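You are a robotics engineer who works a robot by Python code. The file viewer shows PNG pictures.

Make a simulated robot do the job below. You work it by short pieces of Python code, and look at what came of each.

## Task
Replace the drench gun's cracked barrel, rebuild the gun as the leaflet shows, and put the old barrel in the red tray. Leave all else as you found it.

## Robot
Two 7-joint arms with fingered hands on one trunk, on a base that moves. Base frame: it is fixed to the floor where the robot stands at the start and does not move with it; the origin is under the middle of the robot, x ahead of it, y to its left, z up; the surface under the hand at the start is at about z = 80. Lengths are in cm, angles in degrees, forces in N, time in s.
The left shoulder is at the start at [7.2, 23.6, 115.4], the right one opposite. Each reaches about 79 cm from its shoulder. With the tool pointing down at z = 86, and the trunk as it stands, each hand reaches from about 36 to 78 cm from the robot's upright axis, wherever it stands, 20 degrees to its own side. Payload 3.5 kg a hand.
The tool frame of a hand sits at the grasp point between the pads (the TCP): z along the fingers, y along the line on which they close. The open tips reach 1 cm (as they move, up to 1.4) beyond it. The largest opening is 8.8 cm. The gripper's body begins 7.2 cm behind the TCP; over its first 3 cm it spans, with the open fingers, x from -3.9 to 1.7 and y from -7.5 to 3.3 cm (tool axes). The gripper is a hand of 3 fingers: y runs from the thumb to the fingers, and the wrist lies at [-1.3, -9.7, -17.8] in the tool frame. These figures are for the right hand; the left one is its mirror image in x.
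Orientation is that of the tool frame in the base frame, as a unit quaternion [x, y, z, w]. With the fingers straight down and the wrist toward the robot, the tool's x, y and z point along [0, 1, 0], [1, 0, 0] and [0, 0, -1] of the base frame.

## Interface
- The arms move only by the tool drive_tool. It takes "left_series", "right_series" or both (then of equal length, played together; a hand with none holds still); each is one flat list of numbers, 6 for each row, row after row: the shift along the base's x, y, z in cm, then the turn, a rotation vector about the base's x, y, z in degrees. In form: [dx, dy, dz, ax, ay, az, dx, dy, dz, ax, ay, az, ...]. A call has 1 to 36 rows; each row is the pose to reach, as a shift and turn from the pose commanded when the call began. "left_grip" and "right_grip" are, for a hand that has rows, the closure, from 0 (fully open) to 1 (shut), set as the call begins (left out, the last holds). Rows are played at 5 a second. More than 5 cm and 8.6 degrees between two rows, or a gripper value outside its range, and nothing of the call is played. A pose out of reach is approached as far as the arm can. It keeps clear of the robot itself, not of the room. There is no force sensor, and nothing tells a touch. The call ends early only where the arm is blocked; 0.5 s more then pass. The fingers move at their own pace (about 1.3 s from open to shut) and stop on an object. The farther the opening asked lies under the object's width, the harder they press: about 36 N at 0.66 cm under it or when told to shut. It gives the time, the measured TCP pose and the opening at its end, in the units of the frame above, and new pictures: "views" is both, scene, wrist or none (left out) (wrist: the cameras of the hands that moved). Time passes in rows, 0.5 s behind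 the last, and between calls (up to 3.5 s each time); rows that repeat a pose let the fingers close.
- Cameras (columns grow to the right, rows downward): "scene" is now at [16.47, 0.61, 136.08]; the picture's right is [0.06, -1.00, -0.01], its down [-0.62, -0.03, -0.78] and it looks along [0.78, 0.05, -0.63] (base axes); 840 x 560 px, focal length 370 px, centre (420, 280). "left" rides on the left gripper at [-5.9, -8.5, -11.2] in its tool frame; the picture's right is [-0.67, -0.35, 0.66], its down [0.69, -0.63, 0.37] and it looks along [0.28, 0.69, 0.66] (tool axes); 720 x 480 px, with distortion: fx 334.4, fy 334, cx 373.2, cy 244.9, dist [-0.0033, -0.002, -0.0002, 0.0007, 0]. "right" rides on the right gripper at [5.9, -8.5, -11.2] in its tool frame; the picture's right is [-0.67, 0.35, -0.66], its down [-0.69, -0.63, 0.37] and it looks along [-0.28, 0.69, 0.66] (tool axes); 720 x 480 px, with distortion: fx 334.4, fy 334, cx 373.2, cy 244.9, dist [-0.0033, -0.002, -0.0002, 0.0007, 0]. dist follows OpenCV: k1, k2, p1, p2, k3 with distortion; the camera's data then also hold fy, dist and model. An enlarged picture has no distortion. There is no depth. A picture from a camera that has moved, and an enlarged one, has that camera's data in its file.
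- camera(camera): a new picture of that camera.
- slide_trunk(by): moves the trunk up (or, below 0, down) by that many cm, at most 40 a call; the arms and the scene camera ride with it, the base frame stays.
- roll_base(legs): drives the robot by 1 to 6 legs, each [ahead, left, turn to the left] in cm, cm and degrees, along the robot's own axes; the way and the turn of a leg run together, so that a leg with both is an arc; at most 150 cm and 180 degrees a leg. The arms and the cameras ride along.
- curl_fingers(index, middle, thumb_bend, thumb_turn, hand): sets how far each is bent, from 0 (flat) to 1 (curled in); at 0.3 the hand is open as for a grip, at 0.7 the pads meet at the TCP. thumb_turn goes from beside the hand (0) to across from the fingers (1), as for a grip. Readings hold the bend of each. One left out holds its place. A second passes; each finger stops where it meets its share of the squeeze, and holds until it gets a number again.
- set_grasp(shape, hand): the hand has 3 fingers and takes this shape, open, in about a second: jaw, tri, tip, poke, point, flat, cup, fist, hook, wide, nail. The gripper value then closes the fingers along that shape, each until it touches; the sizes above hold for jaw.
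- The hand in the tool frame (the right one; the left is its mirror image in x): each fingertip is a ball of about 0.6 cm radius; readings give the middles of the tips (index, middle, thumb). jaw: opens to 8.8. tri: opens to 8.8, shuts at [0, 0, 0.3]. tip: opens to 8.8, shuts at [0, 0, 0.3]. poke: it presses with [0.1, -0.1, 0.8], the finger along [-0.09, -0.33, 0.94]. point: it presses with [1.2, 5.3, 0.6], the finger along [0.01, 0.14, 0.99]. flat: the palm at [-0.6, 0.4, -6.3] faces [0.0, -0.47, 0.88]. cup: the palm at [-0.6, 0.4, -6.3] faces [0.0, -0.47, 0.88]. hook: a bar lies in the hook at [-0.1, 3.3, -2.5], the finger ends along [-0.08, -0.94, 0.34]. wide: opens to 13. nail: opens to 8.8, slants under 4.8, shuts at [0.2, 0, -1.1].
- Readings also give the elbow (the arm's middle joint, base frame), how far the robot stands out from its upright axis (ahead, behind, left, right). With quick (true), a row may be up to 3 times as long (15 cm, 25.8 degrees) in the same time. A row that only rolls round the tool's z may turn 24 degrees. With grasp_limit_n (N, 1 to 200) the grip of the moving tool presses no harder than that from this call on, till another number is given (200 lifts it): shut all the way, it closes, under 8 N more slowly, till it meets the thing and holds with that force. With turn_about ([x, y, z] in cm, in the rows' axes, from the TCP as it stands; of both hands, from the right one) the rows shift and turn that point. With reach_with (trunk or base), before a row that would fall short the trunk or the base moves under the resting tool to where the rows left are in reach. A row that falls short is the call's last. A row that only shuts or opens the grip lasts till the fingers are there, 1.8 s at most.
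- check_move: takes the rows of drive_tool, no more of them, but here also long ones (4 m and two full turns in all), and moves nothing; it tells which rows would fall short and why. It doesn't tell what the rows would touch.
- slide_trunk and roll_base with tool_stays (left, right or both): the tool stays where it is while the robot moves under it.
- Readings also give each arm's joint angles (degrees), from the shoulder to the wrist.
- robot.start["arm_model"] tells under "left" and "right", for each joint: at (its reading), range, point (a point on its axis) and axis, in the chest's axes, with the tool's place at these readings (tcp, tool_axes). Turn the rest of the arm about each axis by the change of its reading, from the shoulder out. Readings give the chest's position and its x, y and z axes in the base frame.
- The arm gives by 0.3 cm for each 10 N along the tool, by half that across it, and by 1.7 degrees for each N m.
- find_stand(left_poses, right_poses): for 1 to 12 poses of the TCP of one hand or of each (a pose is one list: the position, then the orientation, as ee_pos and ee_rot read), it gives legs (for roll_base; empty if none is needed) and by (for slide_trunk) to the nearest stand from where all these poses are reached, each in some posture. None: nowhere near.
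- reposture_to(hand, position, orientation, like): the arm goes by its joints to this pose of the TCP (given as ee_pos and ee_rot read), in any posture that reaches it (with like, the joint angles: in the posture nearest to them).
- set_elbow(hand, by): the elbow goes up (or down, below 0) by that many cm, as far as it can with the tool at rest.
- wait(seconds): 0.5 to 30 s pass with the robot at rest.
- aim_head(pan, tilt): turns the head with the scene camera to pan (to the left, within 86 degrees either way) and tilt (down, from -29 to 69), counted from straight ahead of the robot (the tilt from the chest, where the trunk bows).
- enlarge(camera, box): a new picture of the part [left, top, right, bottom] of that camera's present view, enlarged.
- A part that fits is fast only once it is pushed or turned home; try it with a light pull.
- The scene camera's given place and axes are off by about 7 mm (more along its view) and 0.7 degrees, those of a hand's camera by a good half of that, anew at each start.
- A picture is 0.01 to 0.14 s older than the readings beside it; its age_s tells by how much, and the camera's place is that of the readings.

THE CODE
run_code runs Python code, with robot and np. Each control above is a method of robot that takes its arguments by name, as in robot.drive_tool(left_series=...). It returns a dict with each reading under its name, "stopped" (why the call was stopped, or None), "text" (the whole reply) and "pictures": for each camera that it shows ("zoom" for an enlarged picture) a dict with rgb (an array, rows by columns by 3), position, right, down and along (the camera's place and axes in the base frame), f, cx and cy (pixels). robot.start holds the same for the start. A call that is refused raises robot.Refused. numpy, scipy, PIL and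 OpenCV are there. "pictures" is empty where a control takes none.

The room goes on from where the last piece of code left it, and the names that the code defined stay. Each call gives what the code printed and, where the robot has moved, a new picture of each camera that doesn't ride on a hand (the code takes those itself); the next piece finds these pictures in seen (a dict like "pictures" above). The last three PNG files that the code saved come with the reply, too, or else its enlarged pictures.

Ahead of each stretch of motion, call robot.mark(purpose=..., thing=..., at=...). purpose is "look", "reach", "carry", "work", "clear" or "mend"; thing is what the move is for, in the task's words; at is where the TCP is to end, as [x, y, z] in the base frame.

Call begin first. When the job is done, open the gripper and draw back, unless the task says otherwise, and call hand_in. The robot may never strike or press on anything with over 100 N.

Request:
begin()

```text
The code runs in /workdir/runs/start0.
time_s: 0.0
left_ee_pos: [50.64, 27.42, 110.42]
left_ee_rot: [0.706, 0.708, 0.0, -0.001]
left_gripper_width: 8.77
left_shape: jaw
left_bend: [0.3, 0.3, 0.3, 0.97]
left_fingertips: [[-0.49, 4.91, 0.22], [0.82, 4.98, 0.32], [0.01, -4.9, 0.11]]
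left_joint angles: [70.7, 78.7, -33.8, 115.5, 107.2, -106.5, 84.9]
left_elbow: [23.39, 49.0, 117.72]
right_ee_pos: [45.73, -18.44, 114.83]
right_ee_rot: [0.707, 0.707, -0.001, -0.001]
right_gripper_width: 8.76
right_shape: jaw
right_bend: [0.3, 0.3, 0.3, 0.97]
right_fingertips: [[0.49, 4.87, 0.15], [-0.87, 5.05, 0.26], [-0.05, -5.03, 0.15]]
right_joint angles: [104.3, 78.3, -61.9, 123.7, -129.9, 105.8, -142.9]
right_elbow: [24.87, -45.44, 126.87]
trunk travel left (down, up): [-22.5, 23.0]
robot x, y, heading: [-0.14, -0.23, 0.1]
stands out: [57.0, 23.0, 56.2, 51.8]
chest position: [1.54, -0.03, 114.71]
chest axes: [[0.9898, 0.0, -0.1427], [0.0, 1.0, -0.0003], [0.1427, 0.0003, 0.9898]]
head pan, tilt: [3.4, 30.5]
at 0 s; pictures: scene
```

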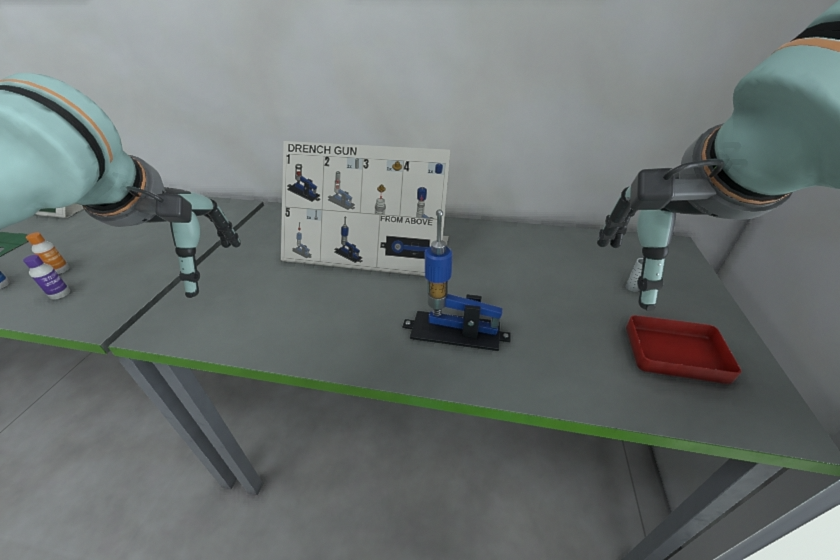

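```python
from PIL import Image
import cv2
def save(p,name):
    Image.fromarray(p['rgb']).save(name)
print(robot.start.keys())
r=robot.enlarge(camera='scene',box=[275,135,455,280]); save(r['pictures']['zoom'],'a.png'); print({k:(v if k!='rgb' else v.shape) for k,v in r['pictures']['zoom'].items()})
r=robot.enlarge(camera='scene',box=[380,200,530,360]); save(r['pictures']['zoom'],'b.png')
r=robot.enlarge(camera='scene',box=[590,230,770,400]); save(r['pictures']['zoom'],'c.png')
print(robot.start['arm_model'])
```

```text
dict_keys(['stopped', 'text', 'time_s', 'left_ee_pos', 'left_ee_rot', 'left_gripper_width', 'left_shape', 'left_bend', 'left_fingertips', 'left_joint angles', 'left_elbow', 'right_ee_pos', 'right_ee_rot', 'right_gripper_width', 'right_shape', 'right_bend', 'right_fingertips', 'right_joint angles', 'right_elbow', 'trunk travel left (down, up)', 'robot x, y, heading', 'stands out', 'chest position', 'chest axes', 'head pan, tilt', 'pictures', 'arm_model'])
{'position': array([ 16.47,   0.61, 136.08]), 'right': array([ 0.0584, -0.9983, -0.0081]), 'down': array([-0.6248, -0.0302, -0.7802]), 'along': array([ 0.7786,  0.0507, -0.6255]), 'f': 1428.5, 'cx': 632.4, 'cy': 560.0, 'age_s': 0.044, 'rgb': (560, 840, 3)}
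{'left': {'at': [70.71, 78.74, -33.75, 115.54, 107.23, -106.52, 84.88], 'range': [[-66.0, 170.0], [-23.0, 147.0], [-147.0, 147.0], [2.0, 144.0], [-164.0, 164.0], [-164.0, 164.0], [-172.0, 172.0]], 'point': [[3.64, 17.27, 0.09], [5.52, 23.61, 1.37], [9.57, 31.62, 2.37], [21.17, 49.05, 6.21], [27.54, 43.71, 11.0], [36.65, 28.61, 19.18], [40.56, 28.61, 15.31]], 'axis': [[0.0009, -0.9553, -0.2958], [0.3277, -0.2792, 0.9026], [-0.4493, -0.8865, -0.1111], [0.509, -0.1518, -0.8473], [-0.4688, 0.7766, -0.4207], [-0.9621, -0.0783, -0.2612], [-0.7108, -0.0004, 0.7034]], 'slides': [False, False, False, False, False, False, False], 'tcp': [48.81, 27.35, 2.98], 'tool_axes': [[-0.0009, 1.0, -0.0003], [0.9895, 0.0009, 0.1443], [0.1443, -0.0001, -0.9895]]}, 'right': {'at': [104.33, 78.28, -61.94, 123.66, -129.95, 105.78, -142.88], 'range': [[-66.0, 170.0], [-23.0, 147.0], [-147.0, 147.0], [2.0, 144.0], [-164.0, 164.0], [-164.0, 164.0], [-172.0, 172.0]], 'point': [[3.64, -17.33, 0.08], [5.56, -23.34, 2.46], [9.79, -30.57, 5.84], [21.46, -45.73, 15.15], [26.02, -38.08, 18.71], [31.19, -19.76, 22.67], [35.1, -19.76, 18.8]], 'axis': [[-0.0008, -0.9554, 0.2953], [0.2503, -0.2861, -0.9249], [0.4673, -0.801, 0.3742], [-0.6197, 0.0051, 0.7848], [0.2659, 0.9422, 0.2039], [-0.0126, 0.6908, -0.7229], [0.7107, 0.0008, -0.7036]], 'slides': [False, False, False, False, False, False, False], 'tcp': [43.34, -18.48, 6.47], 'tool_axes': [[-0.0006, 1.0, 0.0005], [0.9896, 0.0005, 0.1441], [0.1441, 0.0006, -0.9896]]}}
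at 0 s; pictures: a.png, b.png, c.png
```

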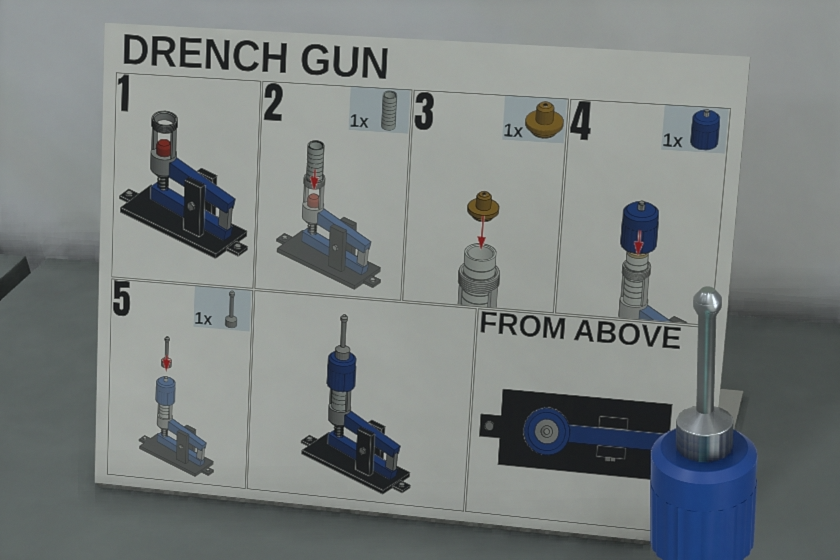

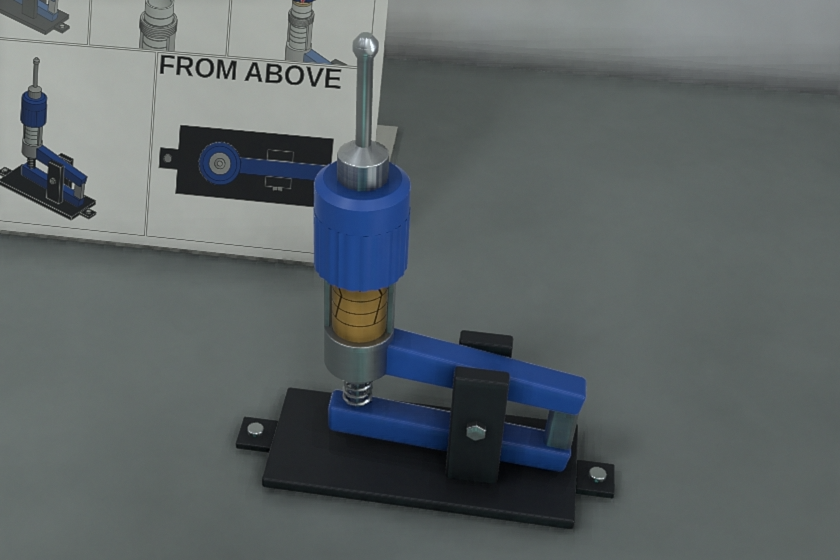

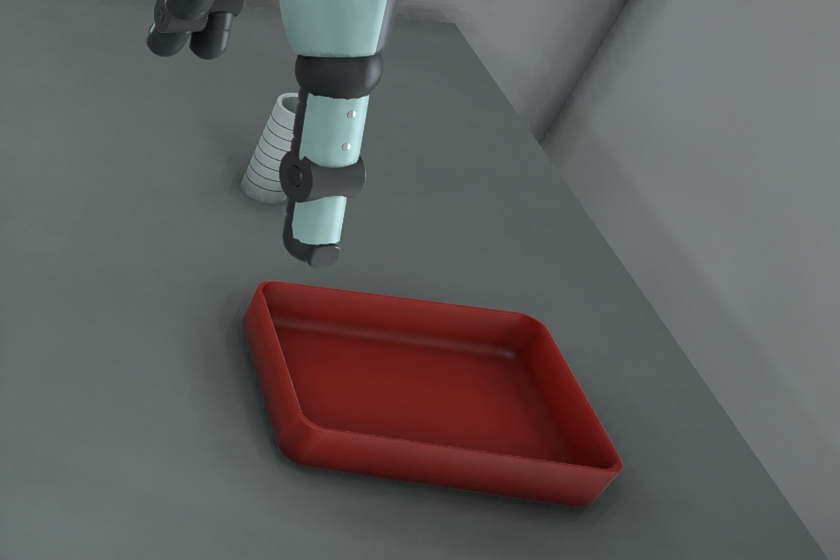

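```python
def zoom(box,name,cam='scene'):
    r=robot.enlarge(camera=cam,box=box); p=r['pictures']['zoom']; save(p,name); return p
zoom([282,150,366,212],'a.png')
zoom([360,155,450,220],'b.png')
zoom([280,205,385,272],'c.png')
```

```text
at 0 s; pictures: a.png, b.png, c.png
```

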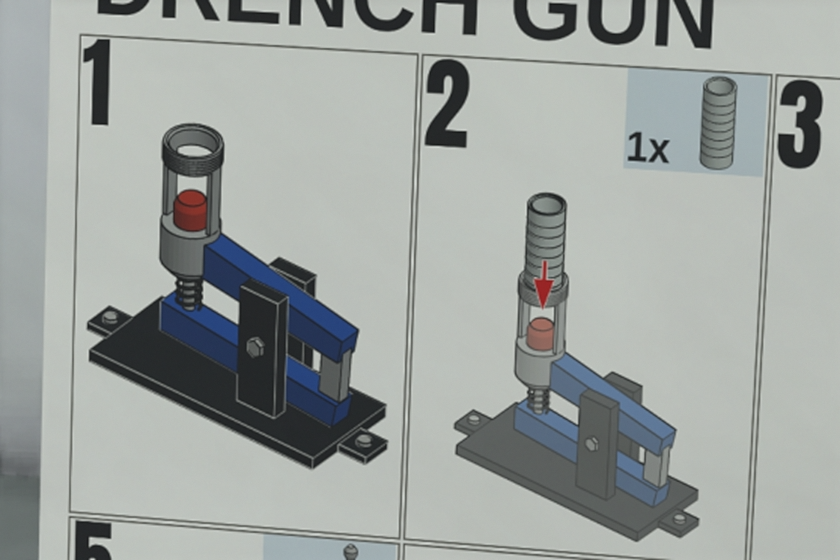

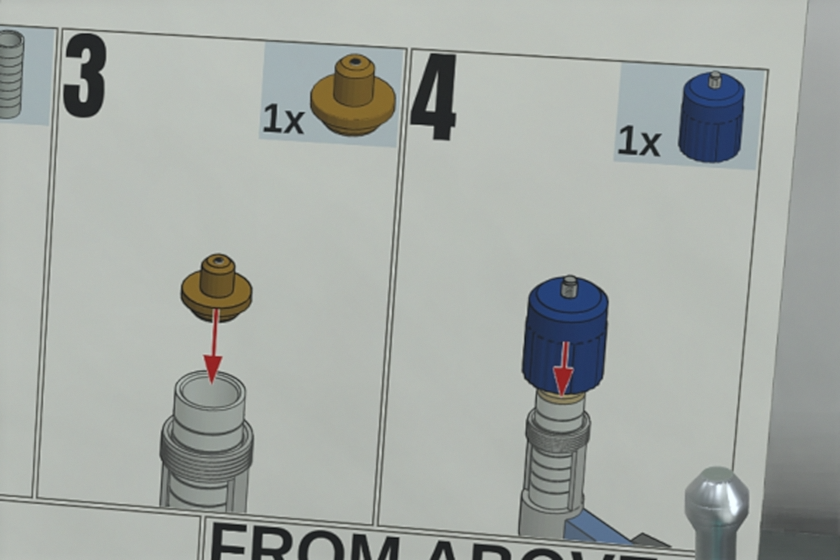

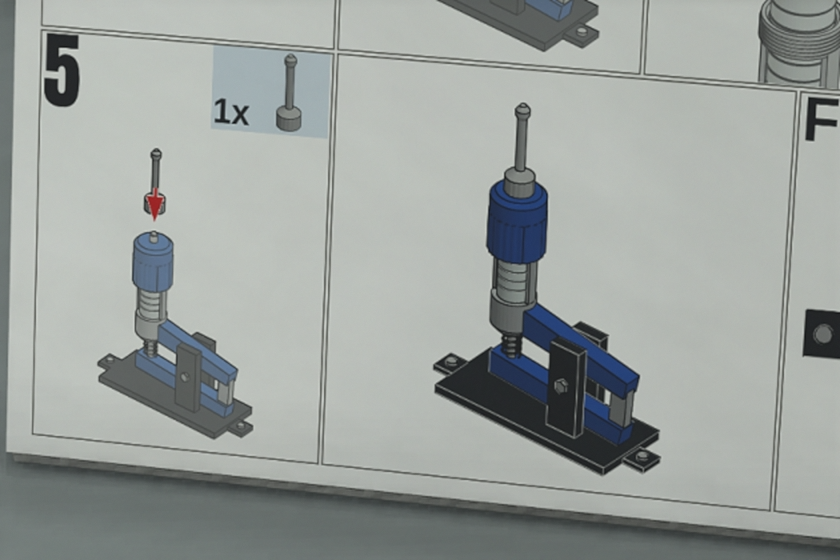

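```python
zoom([395,205,485,290],'a.png')
for c,n in (('left','b.png'),('right','c.png')):
    r=robot.camera(camera=c); p=r['pictures'][c]; save(p,n); print({k:(v if k!='rgb' else v.shape) for k,v in p.items()})
```

```text
{'position': array([ 42.29,  21.54, 121.56]), 'right': array([-0.3501, -0.6704, -0.6542]), 'down': array([-0.6294,  0.6855, -0.3658]), 'along': array([ 0.6938,  0.2837, -0.662 ]), 'f': 334.4, 'cx': 373.2, 'cy': 244.9, 'fy': 334.0, 'dist': array([-0.0033, -0.002 , -0.0002,  0.0007,  0.    ]), 'model': 'radial', 'age_s': 0.018, 'rgb': (480, 720, 3)}
{'position': array([ 37.21, -12.52, 126.04]), 'right': array([ 0.3507, -0.6698,  0.6544]), 'down': array([-0.63  , -0.6859, -0.3643]), 'along': array([ 0.6929, -0.2845, -0.6625]), 'f': 334.4, 'cx': 373.2, 'cy': 244.9, 'fy': 334.0, 'dist': array([-0.0033, -0.002 , -0.0002,  0.0007,  0.    ]), 'model': 'radial', 'age_s': 0.031, 'rgb': (480, 720, 3)}
at 0 s; pictures: a.png, b.png, c.png
```

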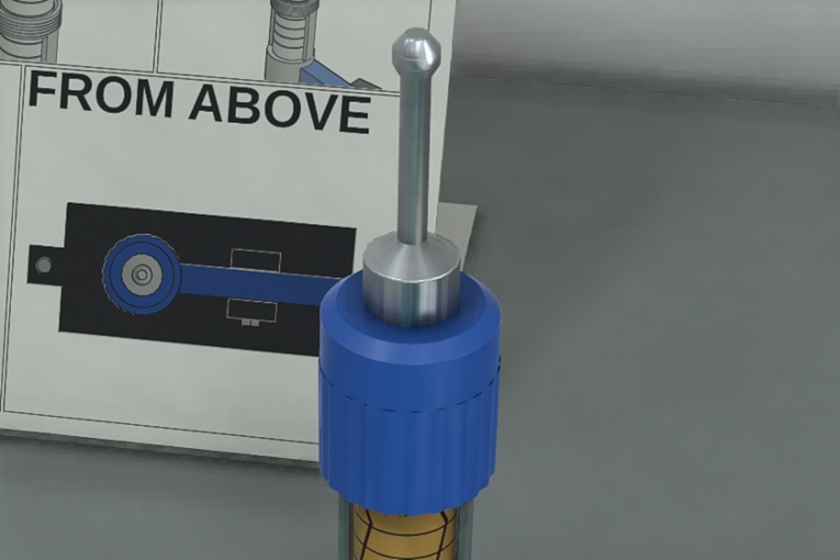

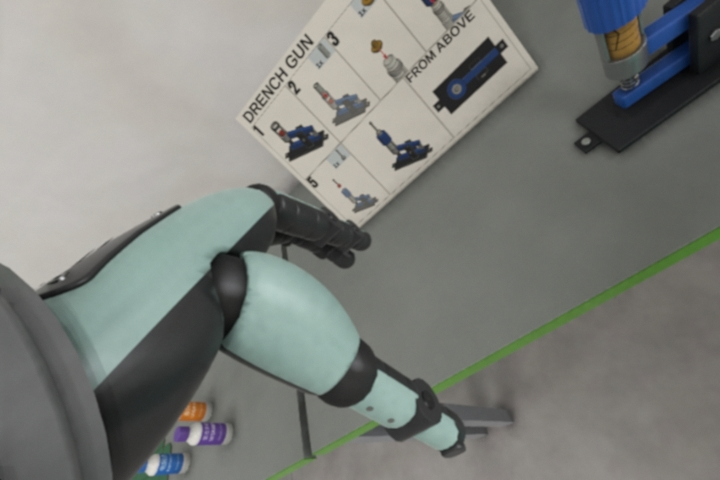

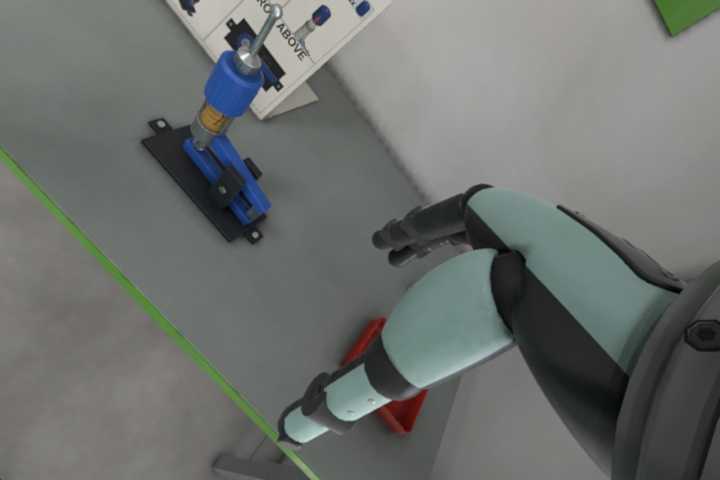

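```python
Z={}
Z['s1']=zoom([380,200,530,360],'a.png')
Z['r1']=zoom([130,0,340,250],'b.png','right')
Z['l1']=zoom([550,0,720,170],'c.png','left')
for k,p in Z.items(): print(k,{k:(v if k!='rgb' else v.shape) for k,v in p.items()})
def ray(p,u,v):
    fy=p.get('fy',p['f'])
    d=p['along']+p['right']*(u-p['cx'])/p['f']+p['down']*(v-p['cy'])/fy
    return np.array(p['position']),d/np.linalg.norm(d)
def tri(obs):
    A=np.zeros((3,3));b=np.zeros(3);R=[]
    for p,u,v in obs:
        o,d=ray(p,u,v);M=np.eye(3)-np.outer(d,d);A+=M;b+=M@o;R.append((o,M))
    x=np.linalg.solve(A,b)
    return x.round(2),[round(float(np.linalg.norm(M@(x-o))),2) for o,M in R]
def onz(p,u,v,z):
    o,d=ray(p,u,v);return (o+d*(z-o[2])/d[2]).round(2)
def proj(p,X):
    d=np.array(X,float)-p['position'];zz=d@p['along']
    return np.array([p['cx']+p['f']*(d@p['right'])/zz,p['cy']+p.get('fy',p['f'])*(d@p['down'])/zz])
```

```text
s1 {'position': array([ 16.47,   0.61, 136.08]), 'right': array([ 0.0584, -0.9983, -0.0081]), 'down': array([-0.6248, -0.0302, -0.7802]), 'along': array([ 0.7786,  0.0507, -0.6255]), 'f': 1294.6, 'cx': 297.5, 'cy': 280.0, 'age_s': 0.044, 'rgb': (560, 840, 3)}
r1 {'position': array([ 37.21, -12.52, 126.04]), 'right': array([ 0.3507, -0.6698,  0.6544]), 'down': array([-0.63  , -0.6859, -0.3643]), 'along': array([ 0.6929, -0.2845, -0.6625]), 'f': 640.0, 'cx': 626.2, 'cy': 472.2, 'age_s': 0.031, 'rgb': (482, 720, 3)}
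l1 {'position': array([ 42.29,  21.54, 121.56]), 'right': array([-0.3501, -0.6704, -0.6542]), 'down': array([-0.6294,  0.6855, -0.3658]), 'along': array([ 0.6938,  0.2837, -0.662 ]), 'f': 935.6, 'cx': -340.5, 'cy': 692.0, 'age_s': 0.018, 'rgb': (482, 720, 3)}
at 0 s; pictures: a.png, b.png, c.png
```

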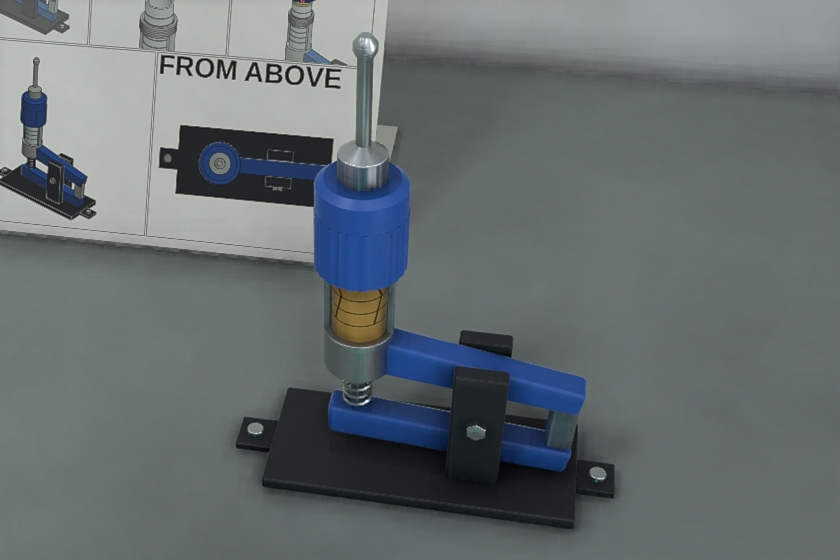

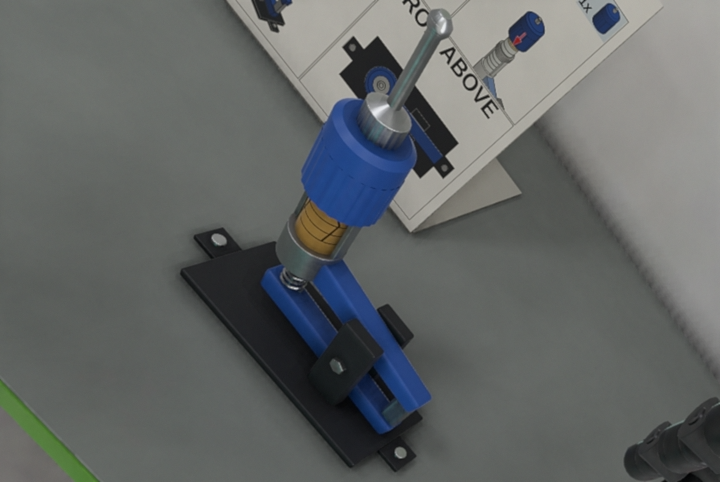

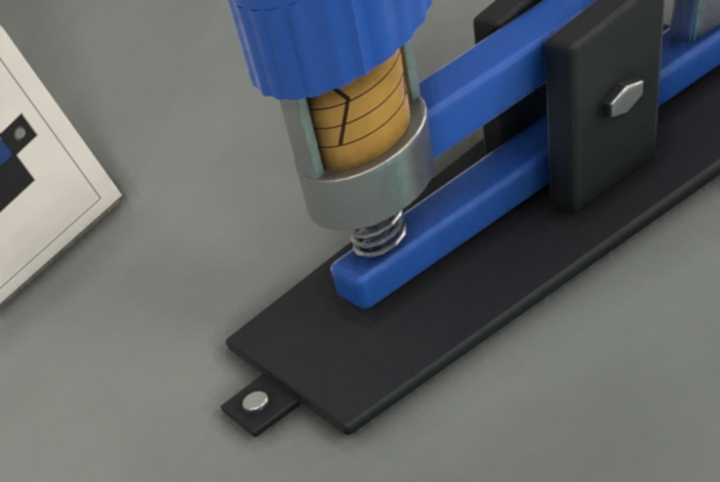

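```python
s,r_,l=Z['s1'],Z['r1'],Z['l1']
print('boltL',tri([(s,255.5,428.5),(r_,218.5,239.5),(l,256,400)]))
print('boltL sr',tri([(s,255.5,428.5),(r_,218.5,239.5)]),'rl',tri([(r_,218.5,239.5),(l,256,400)]),'sl',tri([(s,255.5,428.5),(l,256,400)]))
print('boltR',tri([(s,598,473.5),(r_,400.5,452.5)]))
print('hex',tri([(s,476,432.5),(r_,337,366.5),(l,627,98)]))
print('tip ball',tri([(s,365.5,45),(r_,439.5,22)]))
print('plate corner',tri([(s,263,484),(r_,181,271),(l,348,428)]))
print('hub top',tri([(s,363,155),(r_,388,113)]))
print('spring',tri([(s,358,396),(r_,294,280),(l,379,238)]))
print('new barrel base', onz(robot.start['pictures']['scene'],633,287,80), 'tray',[onz(robot.start['pictures']['scene'],u,v,82.5) for u,v in ((631,316),(715,326),(741,374),(644,360))])
print('edge',[onz(robot.start['pictures']['scene'],u,v,80) for u,v in ((110,348),(420,397),(838,463))])
print('leaflet',[onz(robot.start['pictures']['scene'],u,v,80) for u,v in ((281,262),(424,276))])
print('back',[onz(robot.start['pictures']['scene'],u,v,80) for u,v in ((264,203),(690,237))])
```

```text
boltL (array([70.66,  6.46, 80.81]), [0.37, 0.25, 0.17])
boltL sr (array([71.43,  6.71, 80.03]), [0.27, 0.27]) rl (array([70.74,  6.3 , 80.49]), [0.05, 0.05]) sl (array([69.95,  6.7 , 81.72]), [0.11, 0.11])
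boltR (array([ 67.82, -13.52,  80.85]), [0.56, 0.56])
hex (array([66.43, -6.17, 85.28]), [0.52, 0.42, 0.14])
tip ball (array([ 72.33,   0.84, 105.81]), [0.04, 0.04])
plate corner (array([66.58,  5.71, 80.59]), [0.31, 0.22, 0.12])
hub top (array([72.02,  0.78, 99.57]), [0.16, 0.16])
spring (array([69.93,  0.35, 84.45]), [0.44, 0.32, 0.18])
new barrel base [ 86.07 -45.02  80.  ] tray [array([ 73.47, -38.98,  82.5 ]), array([ 71.41, -54.46,  82.5 ]), array([ 59.71, -52.49,  82.5 ]), array([ 61.98, -36.96,  82.5 ])]
edge [array([61.71, 65.49, 80.  ]), array([53.82,  3.26, 80.  ]), array([ 45.89, -59.41,  80.  ])]
leaflet [array([91.99, 41.61, 80.  ]), array([87.89,  4.27, 80.  ])]
back [array([124.32,  58.93,  80.  ]), array([109.18, -69.34,  80.  ])]
at 0 s; pictures: none, as the robot has not moved
```

```python
zoom([400,155,450,205],'a.png')
zoom([418,225,462,270],'b.png')
zoom([215,20,290,110],'c.png','right')
```

```text
at 0 s; pictures: a.png, b.png, c.png
```

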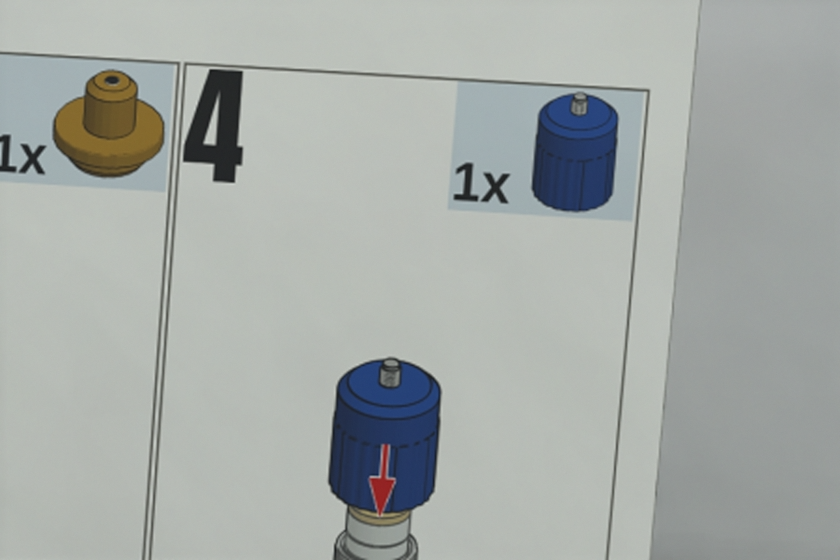

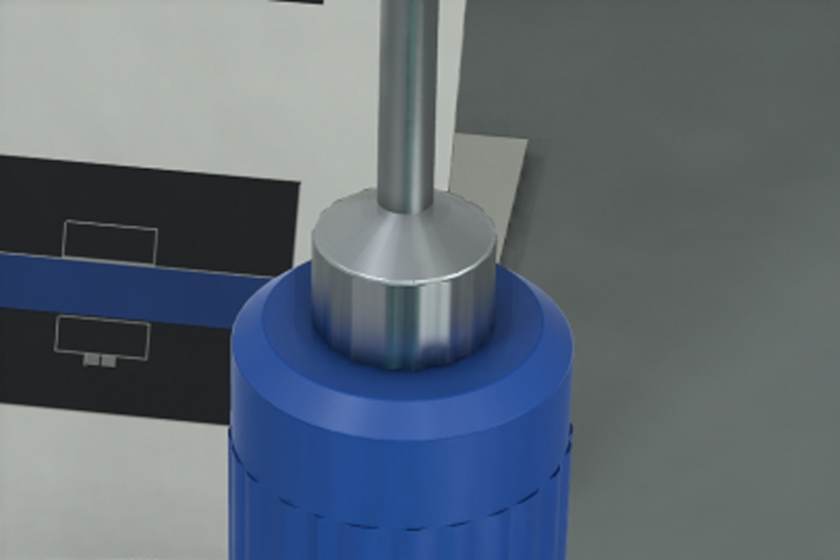

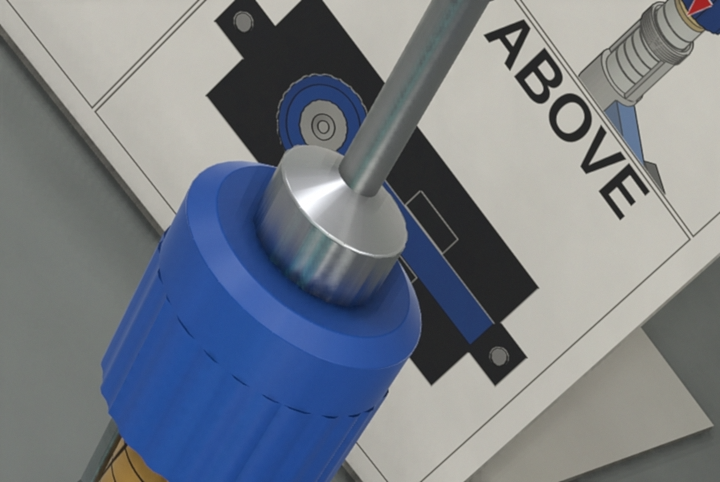

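```python
from scipy.spatial.transform import Rotation as Rot
st=robot.start
def chk(hand,rows):
    r=robot.check_move(**{hand+'_series':[float(x) for x in np.ravel(rows)]})
    return r
p0=np.array(st['right_ee_pos'])
d=np.array([50,8,96])-p0
rows=[[*d,0,0,0]]+[[*d,0,0,a] for a in range(15,181,15)]
r=chk('right',rows); print(r.keys()); print(r['text'])
rows=[[*d,0,0,0]]+[[*d,0,0,-a] for a in range(15,181,15)]
r=chk('right',rows); print(r['text'])
```

```text
dict_keys(['stopped', 'text', 'right hand would fall short', 'right fingertips at the last pose, as now bent (base frame)', 'pictures'])
right hand would fall short: row 6, 7, 8, 9, 10, 11, 12, 13 (row 6: joint 7 at its end (1 is at the shoulder); short by 0.0 cm and 11.0 degrees; the last pose is in reach with the trunk moved by -10.0 cm; with reach_with the robot looks for a place from which the rows are in reach)
right fingertips at the last pose, as now bent (base frame): [[45.0, 7.5, 95.9], [44.9, 8.9, 95.8], [54.9, 8.0, 96.0]]
right hand would fall short: row 7, 8, 9, 10, 11, 12, 13 (row 7: the arm would meet the robot's body; short by 0.0 cm and 8.0 degrees; the last pose is in reach with the trunk moved by -10.0 cm; with reach_with the robot looks for a place from which the rows are in reach)
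right fingertips at the last pose, as now bent (base frame): [[45.0, 7.5, 95.9], [44.9, 8.9, 95.8], [54.9, 8.0, 96.0]]
at 0 s; pictures: scene
```

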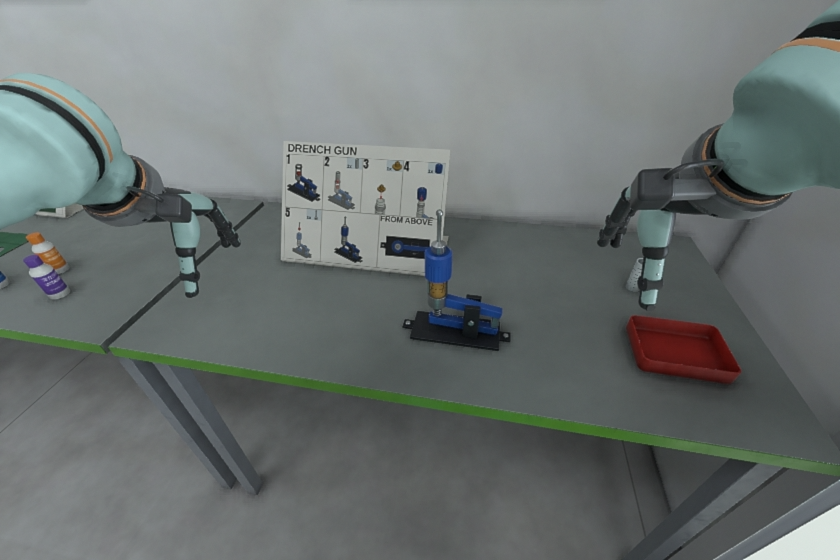

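```python
import re,time
def rollrange(hand,pos,cur):
    d=np.array(pos)-np.array(cur[hand+'_ee_pos']); out=[]
    for sg in (-1,1):
        rows=[[*d,0,0,0]]+[[*d,0,0,sg*a] for a in range(10,171,10)]
        t=chk(hand,rows)[hand+' hand would fall short']
        m=re.search(r'row (\d+)',str(t))
        why=re.search(r'\(row \d+: ([^;]*)',str(t))
        out.append((sg*(int(m.group(1))-2)*10,why.group(1)[:22]) if m else (sg*170,''))
    return out
t0=time.time()
for x in (48,55,62):
    for y in (-10,0,10):
        print('R',x,y,rollrange('right',[x,y,96],st))
for x in (48,55,62):
    for y in (0,10):
        print('L',x,y,rollrange('left',[x,y,102],st))
print(time.time()-t0)
```

```text
Traceback (most recent call last):
  File "code8", line 14, in <module>
    print('R',x,y,rollrange('right',[x,y,96],st))
                  ~~~~~~~~~^^^^^^^^^^^^^^^^^^^^^
  File "code8", line 6, in rollrange
    t=chk(hand,rows)[hand+' hand would fall short']
      ~~~~~~~~~~~~~~^^^^^^^^^^^^^^^^^^^^^^^^^^^^^^^
KeyError: 'right hand would fall short'
at 0 s; pictures: scene
```

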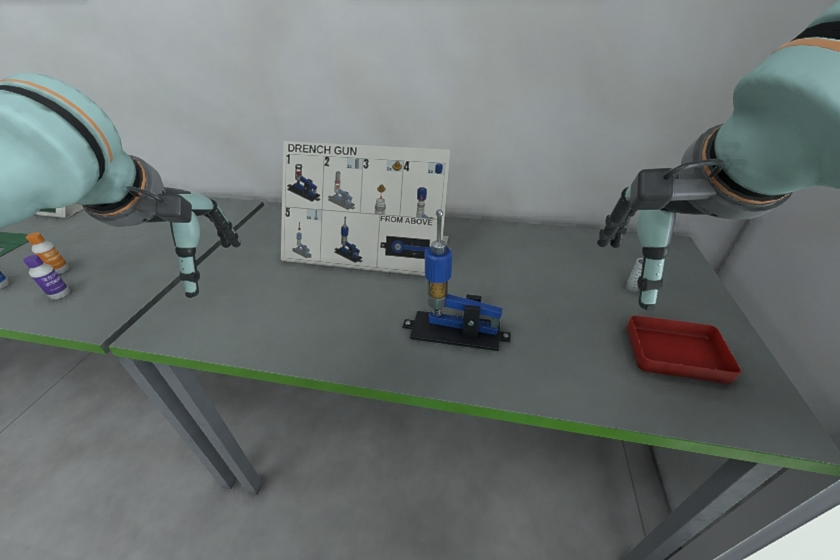

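```python
def rollrange(hand,pos,cur):
    d=np.array(pos)-np.array(cur[hand+'_ee_pos']); out=[]
    for sg in (-1,1):
        rows=[[*d,0,0,0]]+[[*d,0,0,sg*a] for a in range(10,171,10)]
        t=chk(hand,rows).get(hand+' hand would fall short','')
        m=re.search(r'row (\d+)',str(t))
        why=re.search(r'\(row \d+: ([^;]*)',str(t))
        out.append((sg*(int(m.group(1))-2)*10,why.group(1)[:22] if why else t) if m else (sg*170,''))
    return out
t0=time.time()
for x in (48,55,62):
    for y in (-10,0,10):
        print('R',x,y,rollrange('right',[x,y,96],st))
for x in (48,55,62):
    for y in (0,10):
        print('L',x,y,rollrange('left',[x,y,102],st))
print(time.time()-t0)
```

```text
R 48 -10 [(-170, ''), (170, '')]
R 48 0 [(-170, ''), (170, '')]
R 48 10 [(-80, 'the arm would meet the'), (70, 'joint 7 at its end (1 ')]
R 55 -10 [(-170, ''), (50, 'joint 7 at its end (1 ')]
R 55 0 [(-110, 'the arm is stretched'), (50, 'joint 7 at its end (1 ')]
R 55 10 [(-50, 'the arm would meet the'), (50, 'joint 7 at its end (1 ')]
R 62 -10 [(-100, 'the arm is stretched'), (30, 'joint 7 at its end (1 ')]
R 62 0 [(-70, 'the arm is stretched'), (40, 'joint 7 at its end (1 ')]
R 62 10 [(-30, 'the arm would meet the'), (40, 'joint 7 at its end (1 ')]
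L 48 0 [(-150, 'joint 5 at its end (1 '), (70, 'the arm would meet the')]
L 48 10 [(-140, 'joint 5 at its end (1 '), (90, 'joint 5, 7 at its end ')]
L 55 0 [(-140, 'the arm is stretched'), (80, 'the arm would meet the')]
L 55 10 [(-140, 'joint 5 at its end (1 '), (90, 'joint 5, 7 at its end ')]
L 62 0 [(-100, 'the arm is stretched'), (70, 'the arm is stretched')]
L 62 10 [(-110, 'the arm is stretched'), (90, 'joint 7 at its end (1 ')]
15.978006601333618
at 0 s; pictures: scene
```

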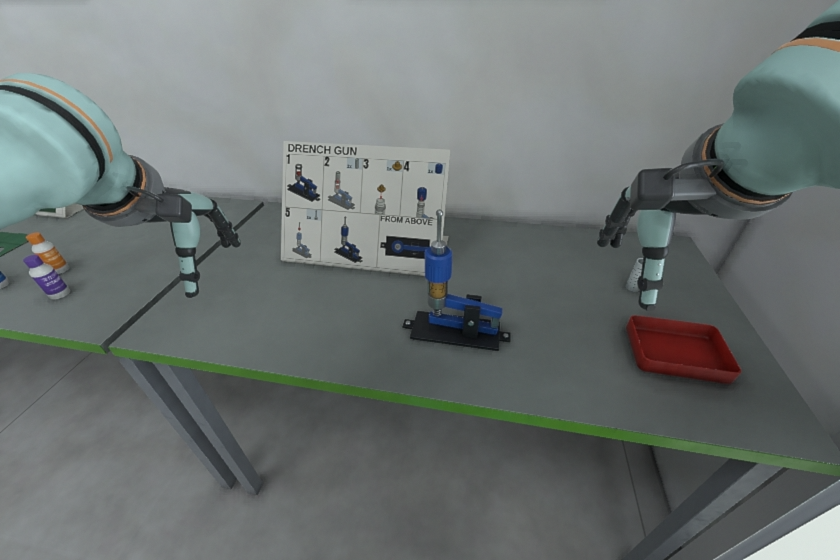

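```python
from scipy.optimize import least_squares
AM=st['arm_model']
def fk(hand,q,cur,full=False):
    m=AM[hand];T=np.eye(4);pts=[]
    for i in range(7):
        a=np.array(m['axis'][i]);a/=np.linalg.norm(a);p=np.array(m['point'][i])
        pts.append(T[:3,:3]@p+T[:3,3])
        R=Rot.from_rotvec(a*np.radians(q[i]-m['at'][i])).as_matrix()
        S=np.eye(4);S[:3,:3]=R;S[:3,3]=p-R@p;T=T@S
    C=np.array(cur['chest axes']).T;c=np.array(cur['chest position'])
    pos=C@(T[:3,:3]@np.array(m['tcp'])+T[:3,3])+c
    R=C@T[:3,:3]@np.array(m['tool_axes']).T
    if full: return pos,R,[C@p+c for p in pts]
    return pos,R
R0=np.array([[0,1,0],[1,0,0],[0,0,-1.]]).T
def Rz(a): return Rot.from_euler('z',a,degrees=True).as_matrix()
def ik(hand,pos,R,q0,cur,w=0.002):
    lo,hi=np.array(AM[hand]['range']).T
    def f(q):
        p,Rq=fk(hand,q,cur)
        return np.r_[p-pos,np.degrees(Rot.from_matrix(Rq@R.T).as_rotvec())*0.5,(q-q0)*w]
    s=least_squares(f,np.clip(q0,lo+.1,hi-.1),bounds=(lo,hi))
    return s.x,np.linalg.norm(s.fun[:6])
print(fk('right',AM['right']['at'],st)[0],st['right_ee_pos'])
for name,q in (('asis',np.array(AM['right']['at'])),('flip',np.array(AM['right']['at'])*[1,1,1,1,1,-1,1]+[0,0,0,0,180,0,180])):
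    print(name,fk('right',q,st)[0].round(1))
    p0=np.array(st['right_ee_pos'])
    for t in np.linspace(0,1,8): q,e=ik('right',p0+(np.array([49,0.5,96])-p0)*t,R0,q,st)
    qq=q.copy()
    for sg in (1,-1):
        q=qq.copy()
        for a in range(0,171,10):
            q,e=ik('right',np.array([49,.5,96]),Rz(sg*a)@R0,q,st)
            if a%30==0: print(sg*a,q.round(0),round(e,2),fk('right',q,st,True)[2][3].round(0))
```

```text
[ 45.361201 -18.508059 114.934932] [45.73, -18.44, 114.83]
asis [ 45.4 -18.5 114.9]
0 [  95.   36.  -79.  108. -159.  103. -117.] 0.0 [ 37. -29. 117.]
30 [  89.   43.  -74.  110. -147.   80. -140.] 0.0 [ 36. -34. 115.]
60 [  95.   48.  -83.  104. -113.   52. -172.] 0.0 [ 35. -35. 119.]
90 [ 125.   41. -125.  110.  -90.    5. -172.] 7.61 [ 34. -28. 131.]
120 [ 129.   21. -145.   73. -136.  -69.  -98.] 0.0 [ 34. -18. 130.]
150 [ 123.   15. -141.   55. -139.  -98. -100.] 0.0 [ 35. -16. 126.]
0 [  95.   36.  -79.  108. -159.  103. -117.] 0.0 [ 37. -29. 117.]
-30 [ 101.   27.  -83.   98. -160.  123. -101.] 0.0 [ 38. -24. 119.]
-60 [ 105.   19.  -86.   83. -157.  139.  -91.] 0.0 [ 37. -19. 119.]
-90 [ 106.   13.  -87.   65. -153.  152.  -82.] 0.0 [ 37. -16. 119.]
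-120 [ 105.    8.  -88.   47. -150.  164.  -74.] 0.0 [ 36. -13. 118.]
-150 [ 104.    6.  -87.   35. -139.  164.  -53.] 0.0 [ 36. -13. 117.]
flip [ 54.  -28.  135.2]
0 [101.  37. -86. 108.  86. -96. 128.] 0.0 [ 37. -29. 120.]
30 [ 93.  44. -79. 110.  78. -75.  86.] 0.0 [ 36. -33. 117.]
60 [ 88.  46. -73. 104.  93. -61.  36.] 0.0 [ 35. -35. 115.]
90 [ 83.  41. -64.  91. 120. -71.  -9.] 0.0 [ 36. -34. 112.]
120 [ 84.  32. -61.  74. 141. -95. -37.] 0.0 [ 37. -29. 111.]
150 [  89.   22.  -63.   56.  158. -123.  -54.] 0.0 [ 37. -23. 113.]
0 [101.  37. -86. 108.  86. -96. 128.] 0.0 [ 37. -29. 120.]
-30 [ 111.   28.  -95.   98.  106. -109.  160.] 0.0 [ 37. -23. 123.]
-60 [ 128.   14. -117.   83.  135.  -97.  172.] 0.0 [ 33. -14. 129.]
-90 [ 136.    4. -136.   72.  164.  -90.  172.] 3.22 [ 31.  -9. 130.]
-120 [ 136.   15. -141.   83.  164.  -72.  172.] 14.2 [ 32. -14. 132.]
-150 [ 134.   28. -146.   99.  164.  -49.  172.] 24.0 [ 33. -21. 133.]
at 0 s; pictures: none, as the robot has not moved
```

```python
from PIL import ImageDraw
def zoomat(cam,X,half=None,base=None,cm=None):
    p=base if base is not None else robot.camera(camera=cam)['pictures'][cam]
    u,v=proj(p,X); H,W=p['rgb'].shape[:2]
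    dep=(np.array(X)-p['position'])@p['along']
    if dep<=0 or not(3<u<W-3 and 3<v<H-3): return None
    if cm is not None: half=max(p['f']*cm/dep,H/12)
    hw=half*1.5
    b=[max(0,u-hw),max(0,v-half),min(W,u+hw),min(H,v+half)]
    return robot.enlarge(camera=cam,box=[int(round(x)) for x in b])['pictures']['zoom']
F={'boltL':[70.8,6.4,80.6],'boltR':[68.1,-13.6,80.6],'ball':[71.8,0.7,105.8],'hex':[66.6,-6.1,85.2]}
SH=[]   # shots: dict(cam,pic,name,reading)
def shoot(cam,names,cur,cm=3.0):
    base=robot.camera(camera=cam)['pictures'][cam]; ids=[]
    for n in names:
        z=zoomat(cam,F[n],base=base,cm=cm)
        if z is not None:
            SH.append(dict(cam=cam,pic=z,name=n,cur=cur,base=base)); ids.append(len(SH)-1)
    return ids
def sheet(ids,fn,S=240,cols=4,sc=1):
    rows=(len(ids)+cols-1)//cols
    im=Image.new('RGB',(cols*S*sc,rows*S*sc)); d=ImageDraw.Draw(im)
    for k,i in enumerate(ids):
        s=SH[i]; c=s.get('uv',None)
        if c is None: c=proj(s['pic'],F[s['name']])
        x0,y0=int(c[0]-S/2),int(c[1]-S/2); s['off']=(x0,y0)
        t=Image.fromarray(s['pic']['rgb']).crop((x0,y0,x0+S,y0+S)).resize((S*sc,S*sc),Image.BICUBIC)
        ox,oy=(k%cols)*S*sc,(k//cols)*S*sc; im.paste(t,(ox,oy)); s['tile']=(ox,oy,sc)
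        d.text((ox+3,oy+3),f"{i} {s['cam']} {s['name']}",fill=(255,255,0))
        if 'uv' in s:
            x,y=ox+(c[0]-x0)*sc,oy+(c[1]-y0)*sc
            d.line((x-6,y,x+6,y),fill=(255,0,0));d.line((x,y-6,x,y+6),fill=(255,0,0))
    im.save(fn)
def setuv(i,x,y):
    s=SH[i];ox,oy,sc=s['tile'];s['uv']=np.array([(x-ox)/sc+s['off'][0],(y-oy)/sc+s['off'][1]])
ids=[]
for c in ('scene','left','right'): ids+=shoot(c,F.keys(),st)
sheet(ids,'a.png')
```

```text
at 0 s; pictures: a.png
```

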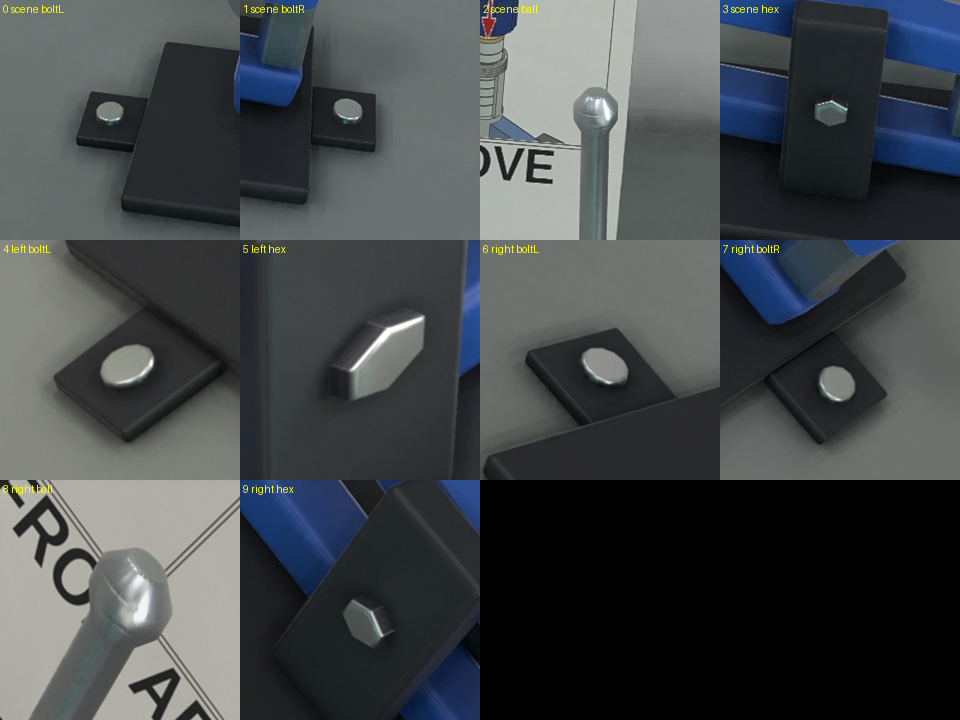

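```python
for i,xy in {0:(110,111),1:(347.5,110),2:(595.5,110),3:(831,114.5),4:(128,366),5:(387,358),6:(604.5,366.5),7:(837,383),8:(610.5,597),9:(363,623)}.items(): setuv(i,*xy)
sheet(ids,'a.png')
p0=np.array(st['right_ee_pos'])
for yaw in (0,-30):
    rows=[[*(np.array(P)-p0),0,0,yaw] for P in ([49,0,105],[49,0,93],[49,0,105],[44.5,-45.7,95],[44.5,-45.7,85],[64,-45,96],[64,-45,86],[64,-45,100],[49,0,105])]
    print(chk('right',rows)['text'])
print(robot.check_move(right_series=[0,0,0,0,0,0])['text'])
```

```text
right hand would fall short: row 6, 7, 8 (row 6: joint 7 at its end (1 is at the shoulder); short by 2.3 cm and 1.0 degrees; another posture of the arm reaches the last pose; with reach_with the robot looks for a place from which the rows are in reach)
right fingertips at the last pose, as now bent (base frame): [[53.8, 0.5, 104.9], [53.9, -0.9, 104.8], [43.9, 0.0, 105.0]]
every row is in reach
right fingertips at the last pose, as now bent (base frame): [[53.4, -2.0, 104.9], [52.8, -3.3, 104.8], [44.5, 2.5, 105.0]]
every row is in reach
right fingertips at the last pose, as now bent (base frame): [[50.5, -17.9, 114.7], [50.6, -19.3, 114.6], [40.6, -18.5, 114.8]]
at 0 s; pictures: scene, a.png
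```

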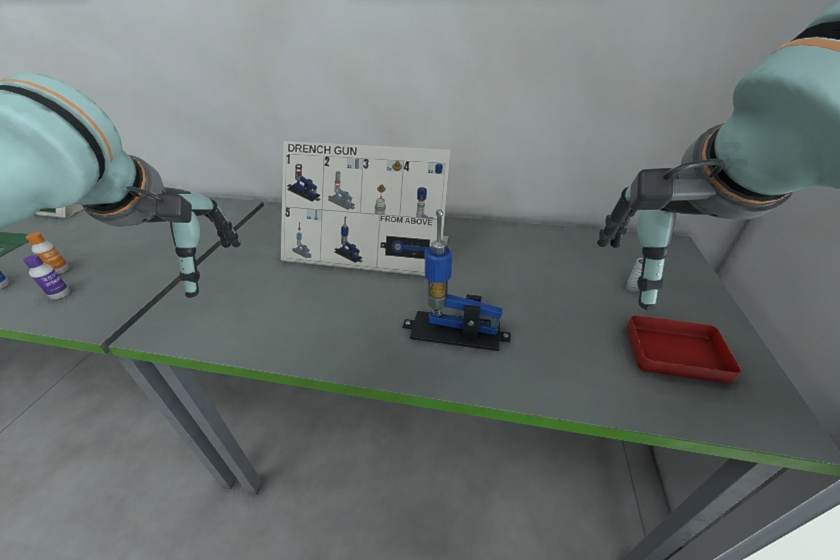

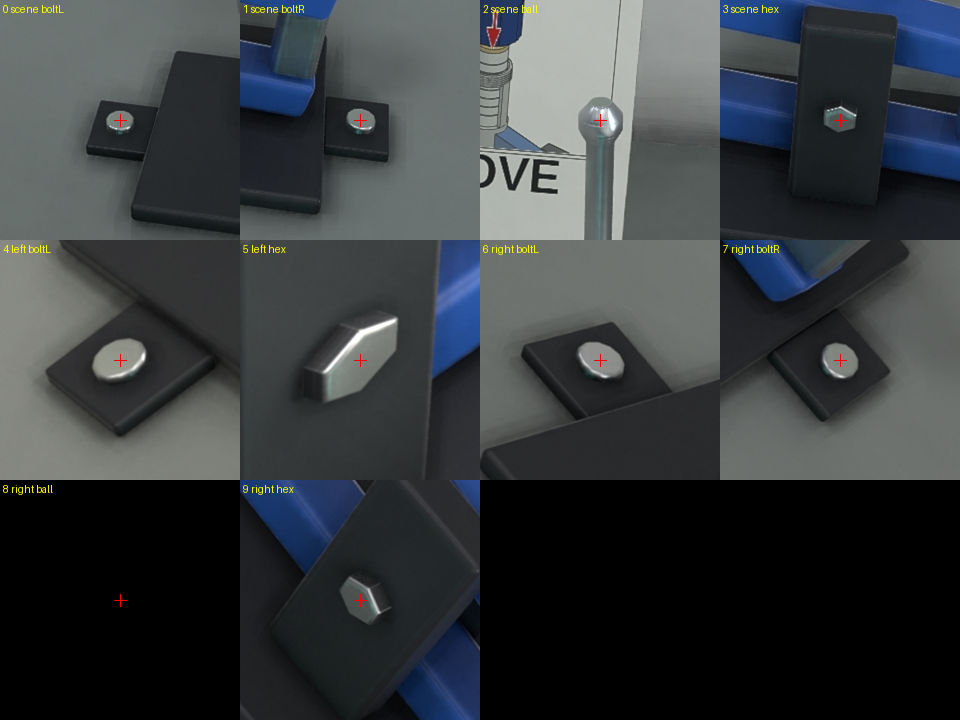

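```python
SH[8]['uv']=SH[8]['uv']-[480,0]
robot.mark(purpose='reach',thing="drench gun's nozzle",at=[71.5,0.6,101.6])
cur=robot.roll_base(legs=[[22,0,0]])
print(cur['text'])
```

```text
time_s: 2.2
left_ee_pos: [72.4, 26.99, 110.38]
left_ee_rot: [0.709, 0.705, -0.003, -0.002]
left_gripper_width: 8.74
left_shape: jaw
left_bend: [0.3, 0.3, 0.3, 0.97]
left_fingertips: [[-0.49, 4.91, 0.22], [0.82, 4.98, 0.32], [0.01, -4.9, 0.11]]
left_joint angles: [70.8, 78.6, -33.9, 115.4, 107.3, -106.6, 84.9]
left_elbow: [44.93, 48.68, 117.73]
right_ee_pos: [67.26, -18.86, 114.67]
right_ee_rot: [0.708, 0.706, -0.001, -0.002]
right_gripper_width: 8.77
right_shape: jaw
right_bend: [0.3, 0.3, 0.3, 0.97]
right_fingertips: [[0.49, 4.87, 0.15], [-0.87, 5.05, 0.26], [-0.05, -5.03, 0.15]]
right_joint angles: [104.3, 78.2, -62.0, 123.5, -129.9, 105.8, -143.0]
right_elbow: [46.02, -45.49, 126.67]
trunk travel left (down, up): [-22.5, 23.0]
robot x, y, heading: [21.32, -0.19, -0.4]
stands out: [57.3, 23.8, 56.1, 51.8]
chest position: [23.12, -0.11, 114.77]
chest axes: [[0.9895, -0.0065, -0.1446], [0.0065, 1.0, -0.0003], [0.1446, -0.0007, 0.9895]]
head pan, tilt: [3.4, 30.5]
at 2 s; pictures: scene
```

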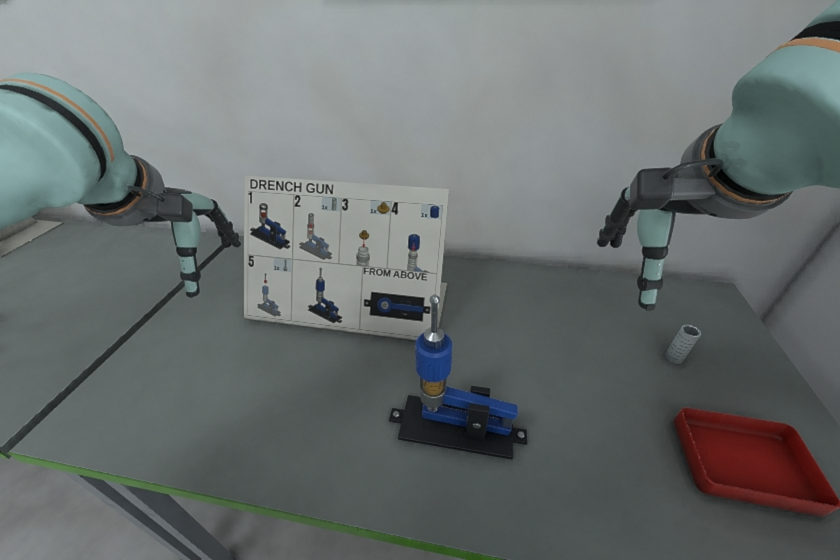

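```python
ids=[]
for c in ('scene','left','right'): ids+=shoot(c,F.keys(),cur)
sheet(ids,'a.png')
Z['nb1']=zoom([650,310,720,375],'b.png')
Z['leaf']=zoom([380,195,450,270],'c.png')
print(seen['scene']['position'])
```

```text
[ 38.     0.45 136.04]
at 2 s; pictures: a.png, b.png, c.png
```

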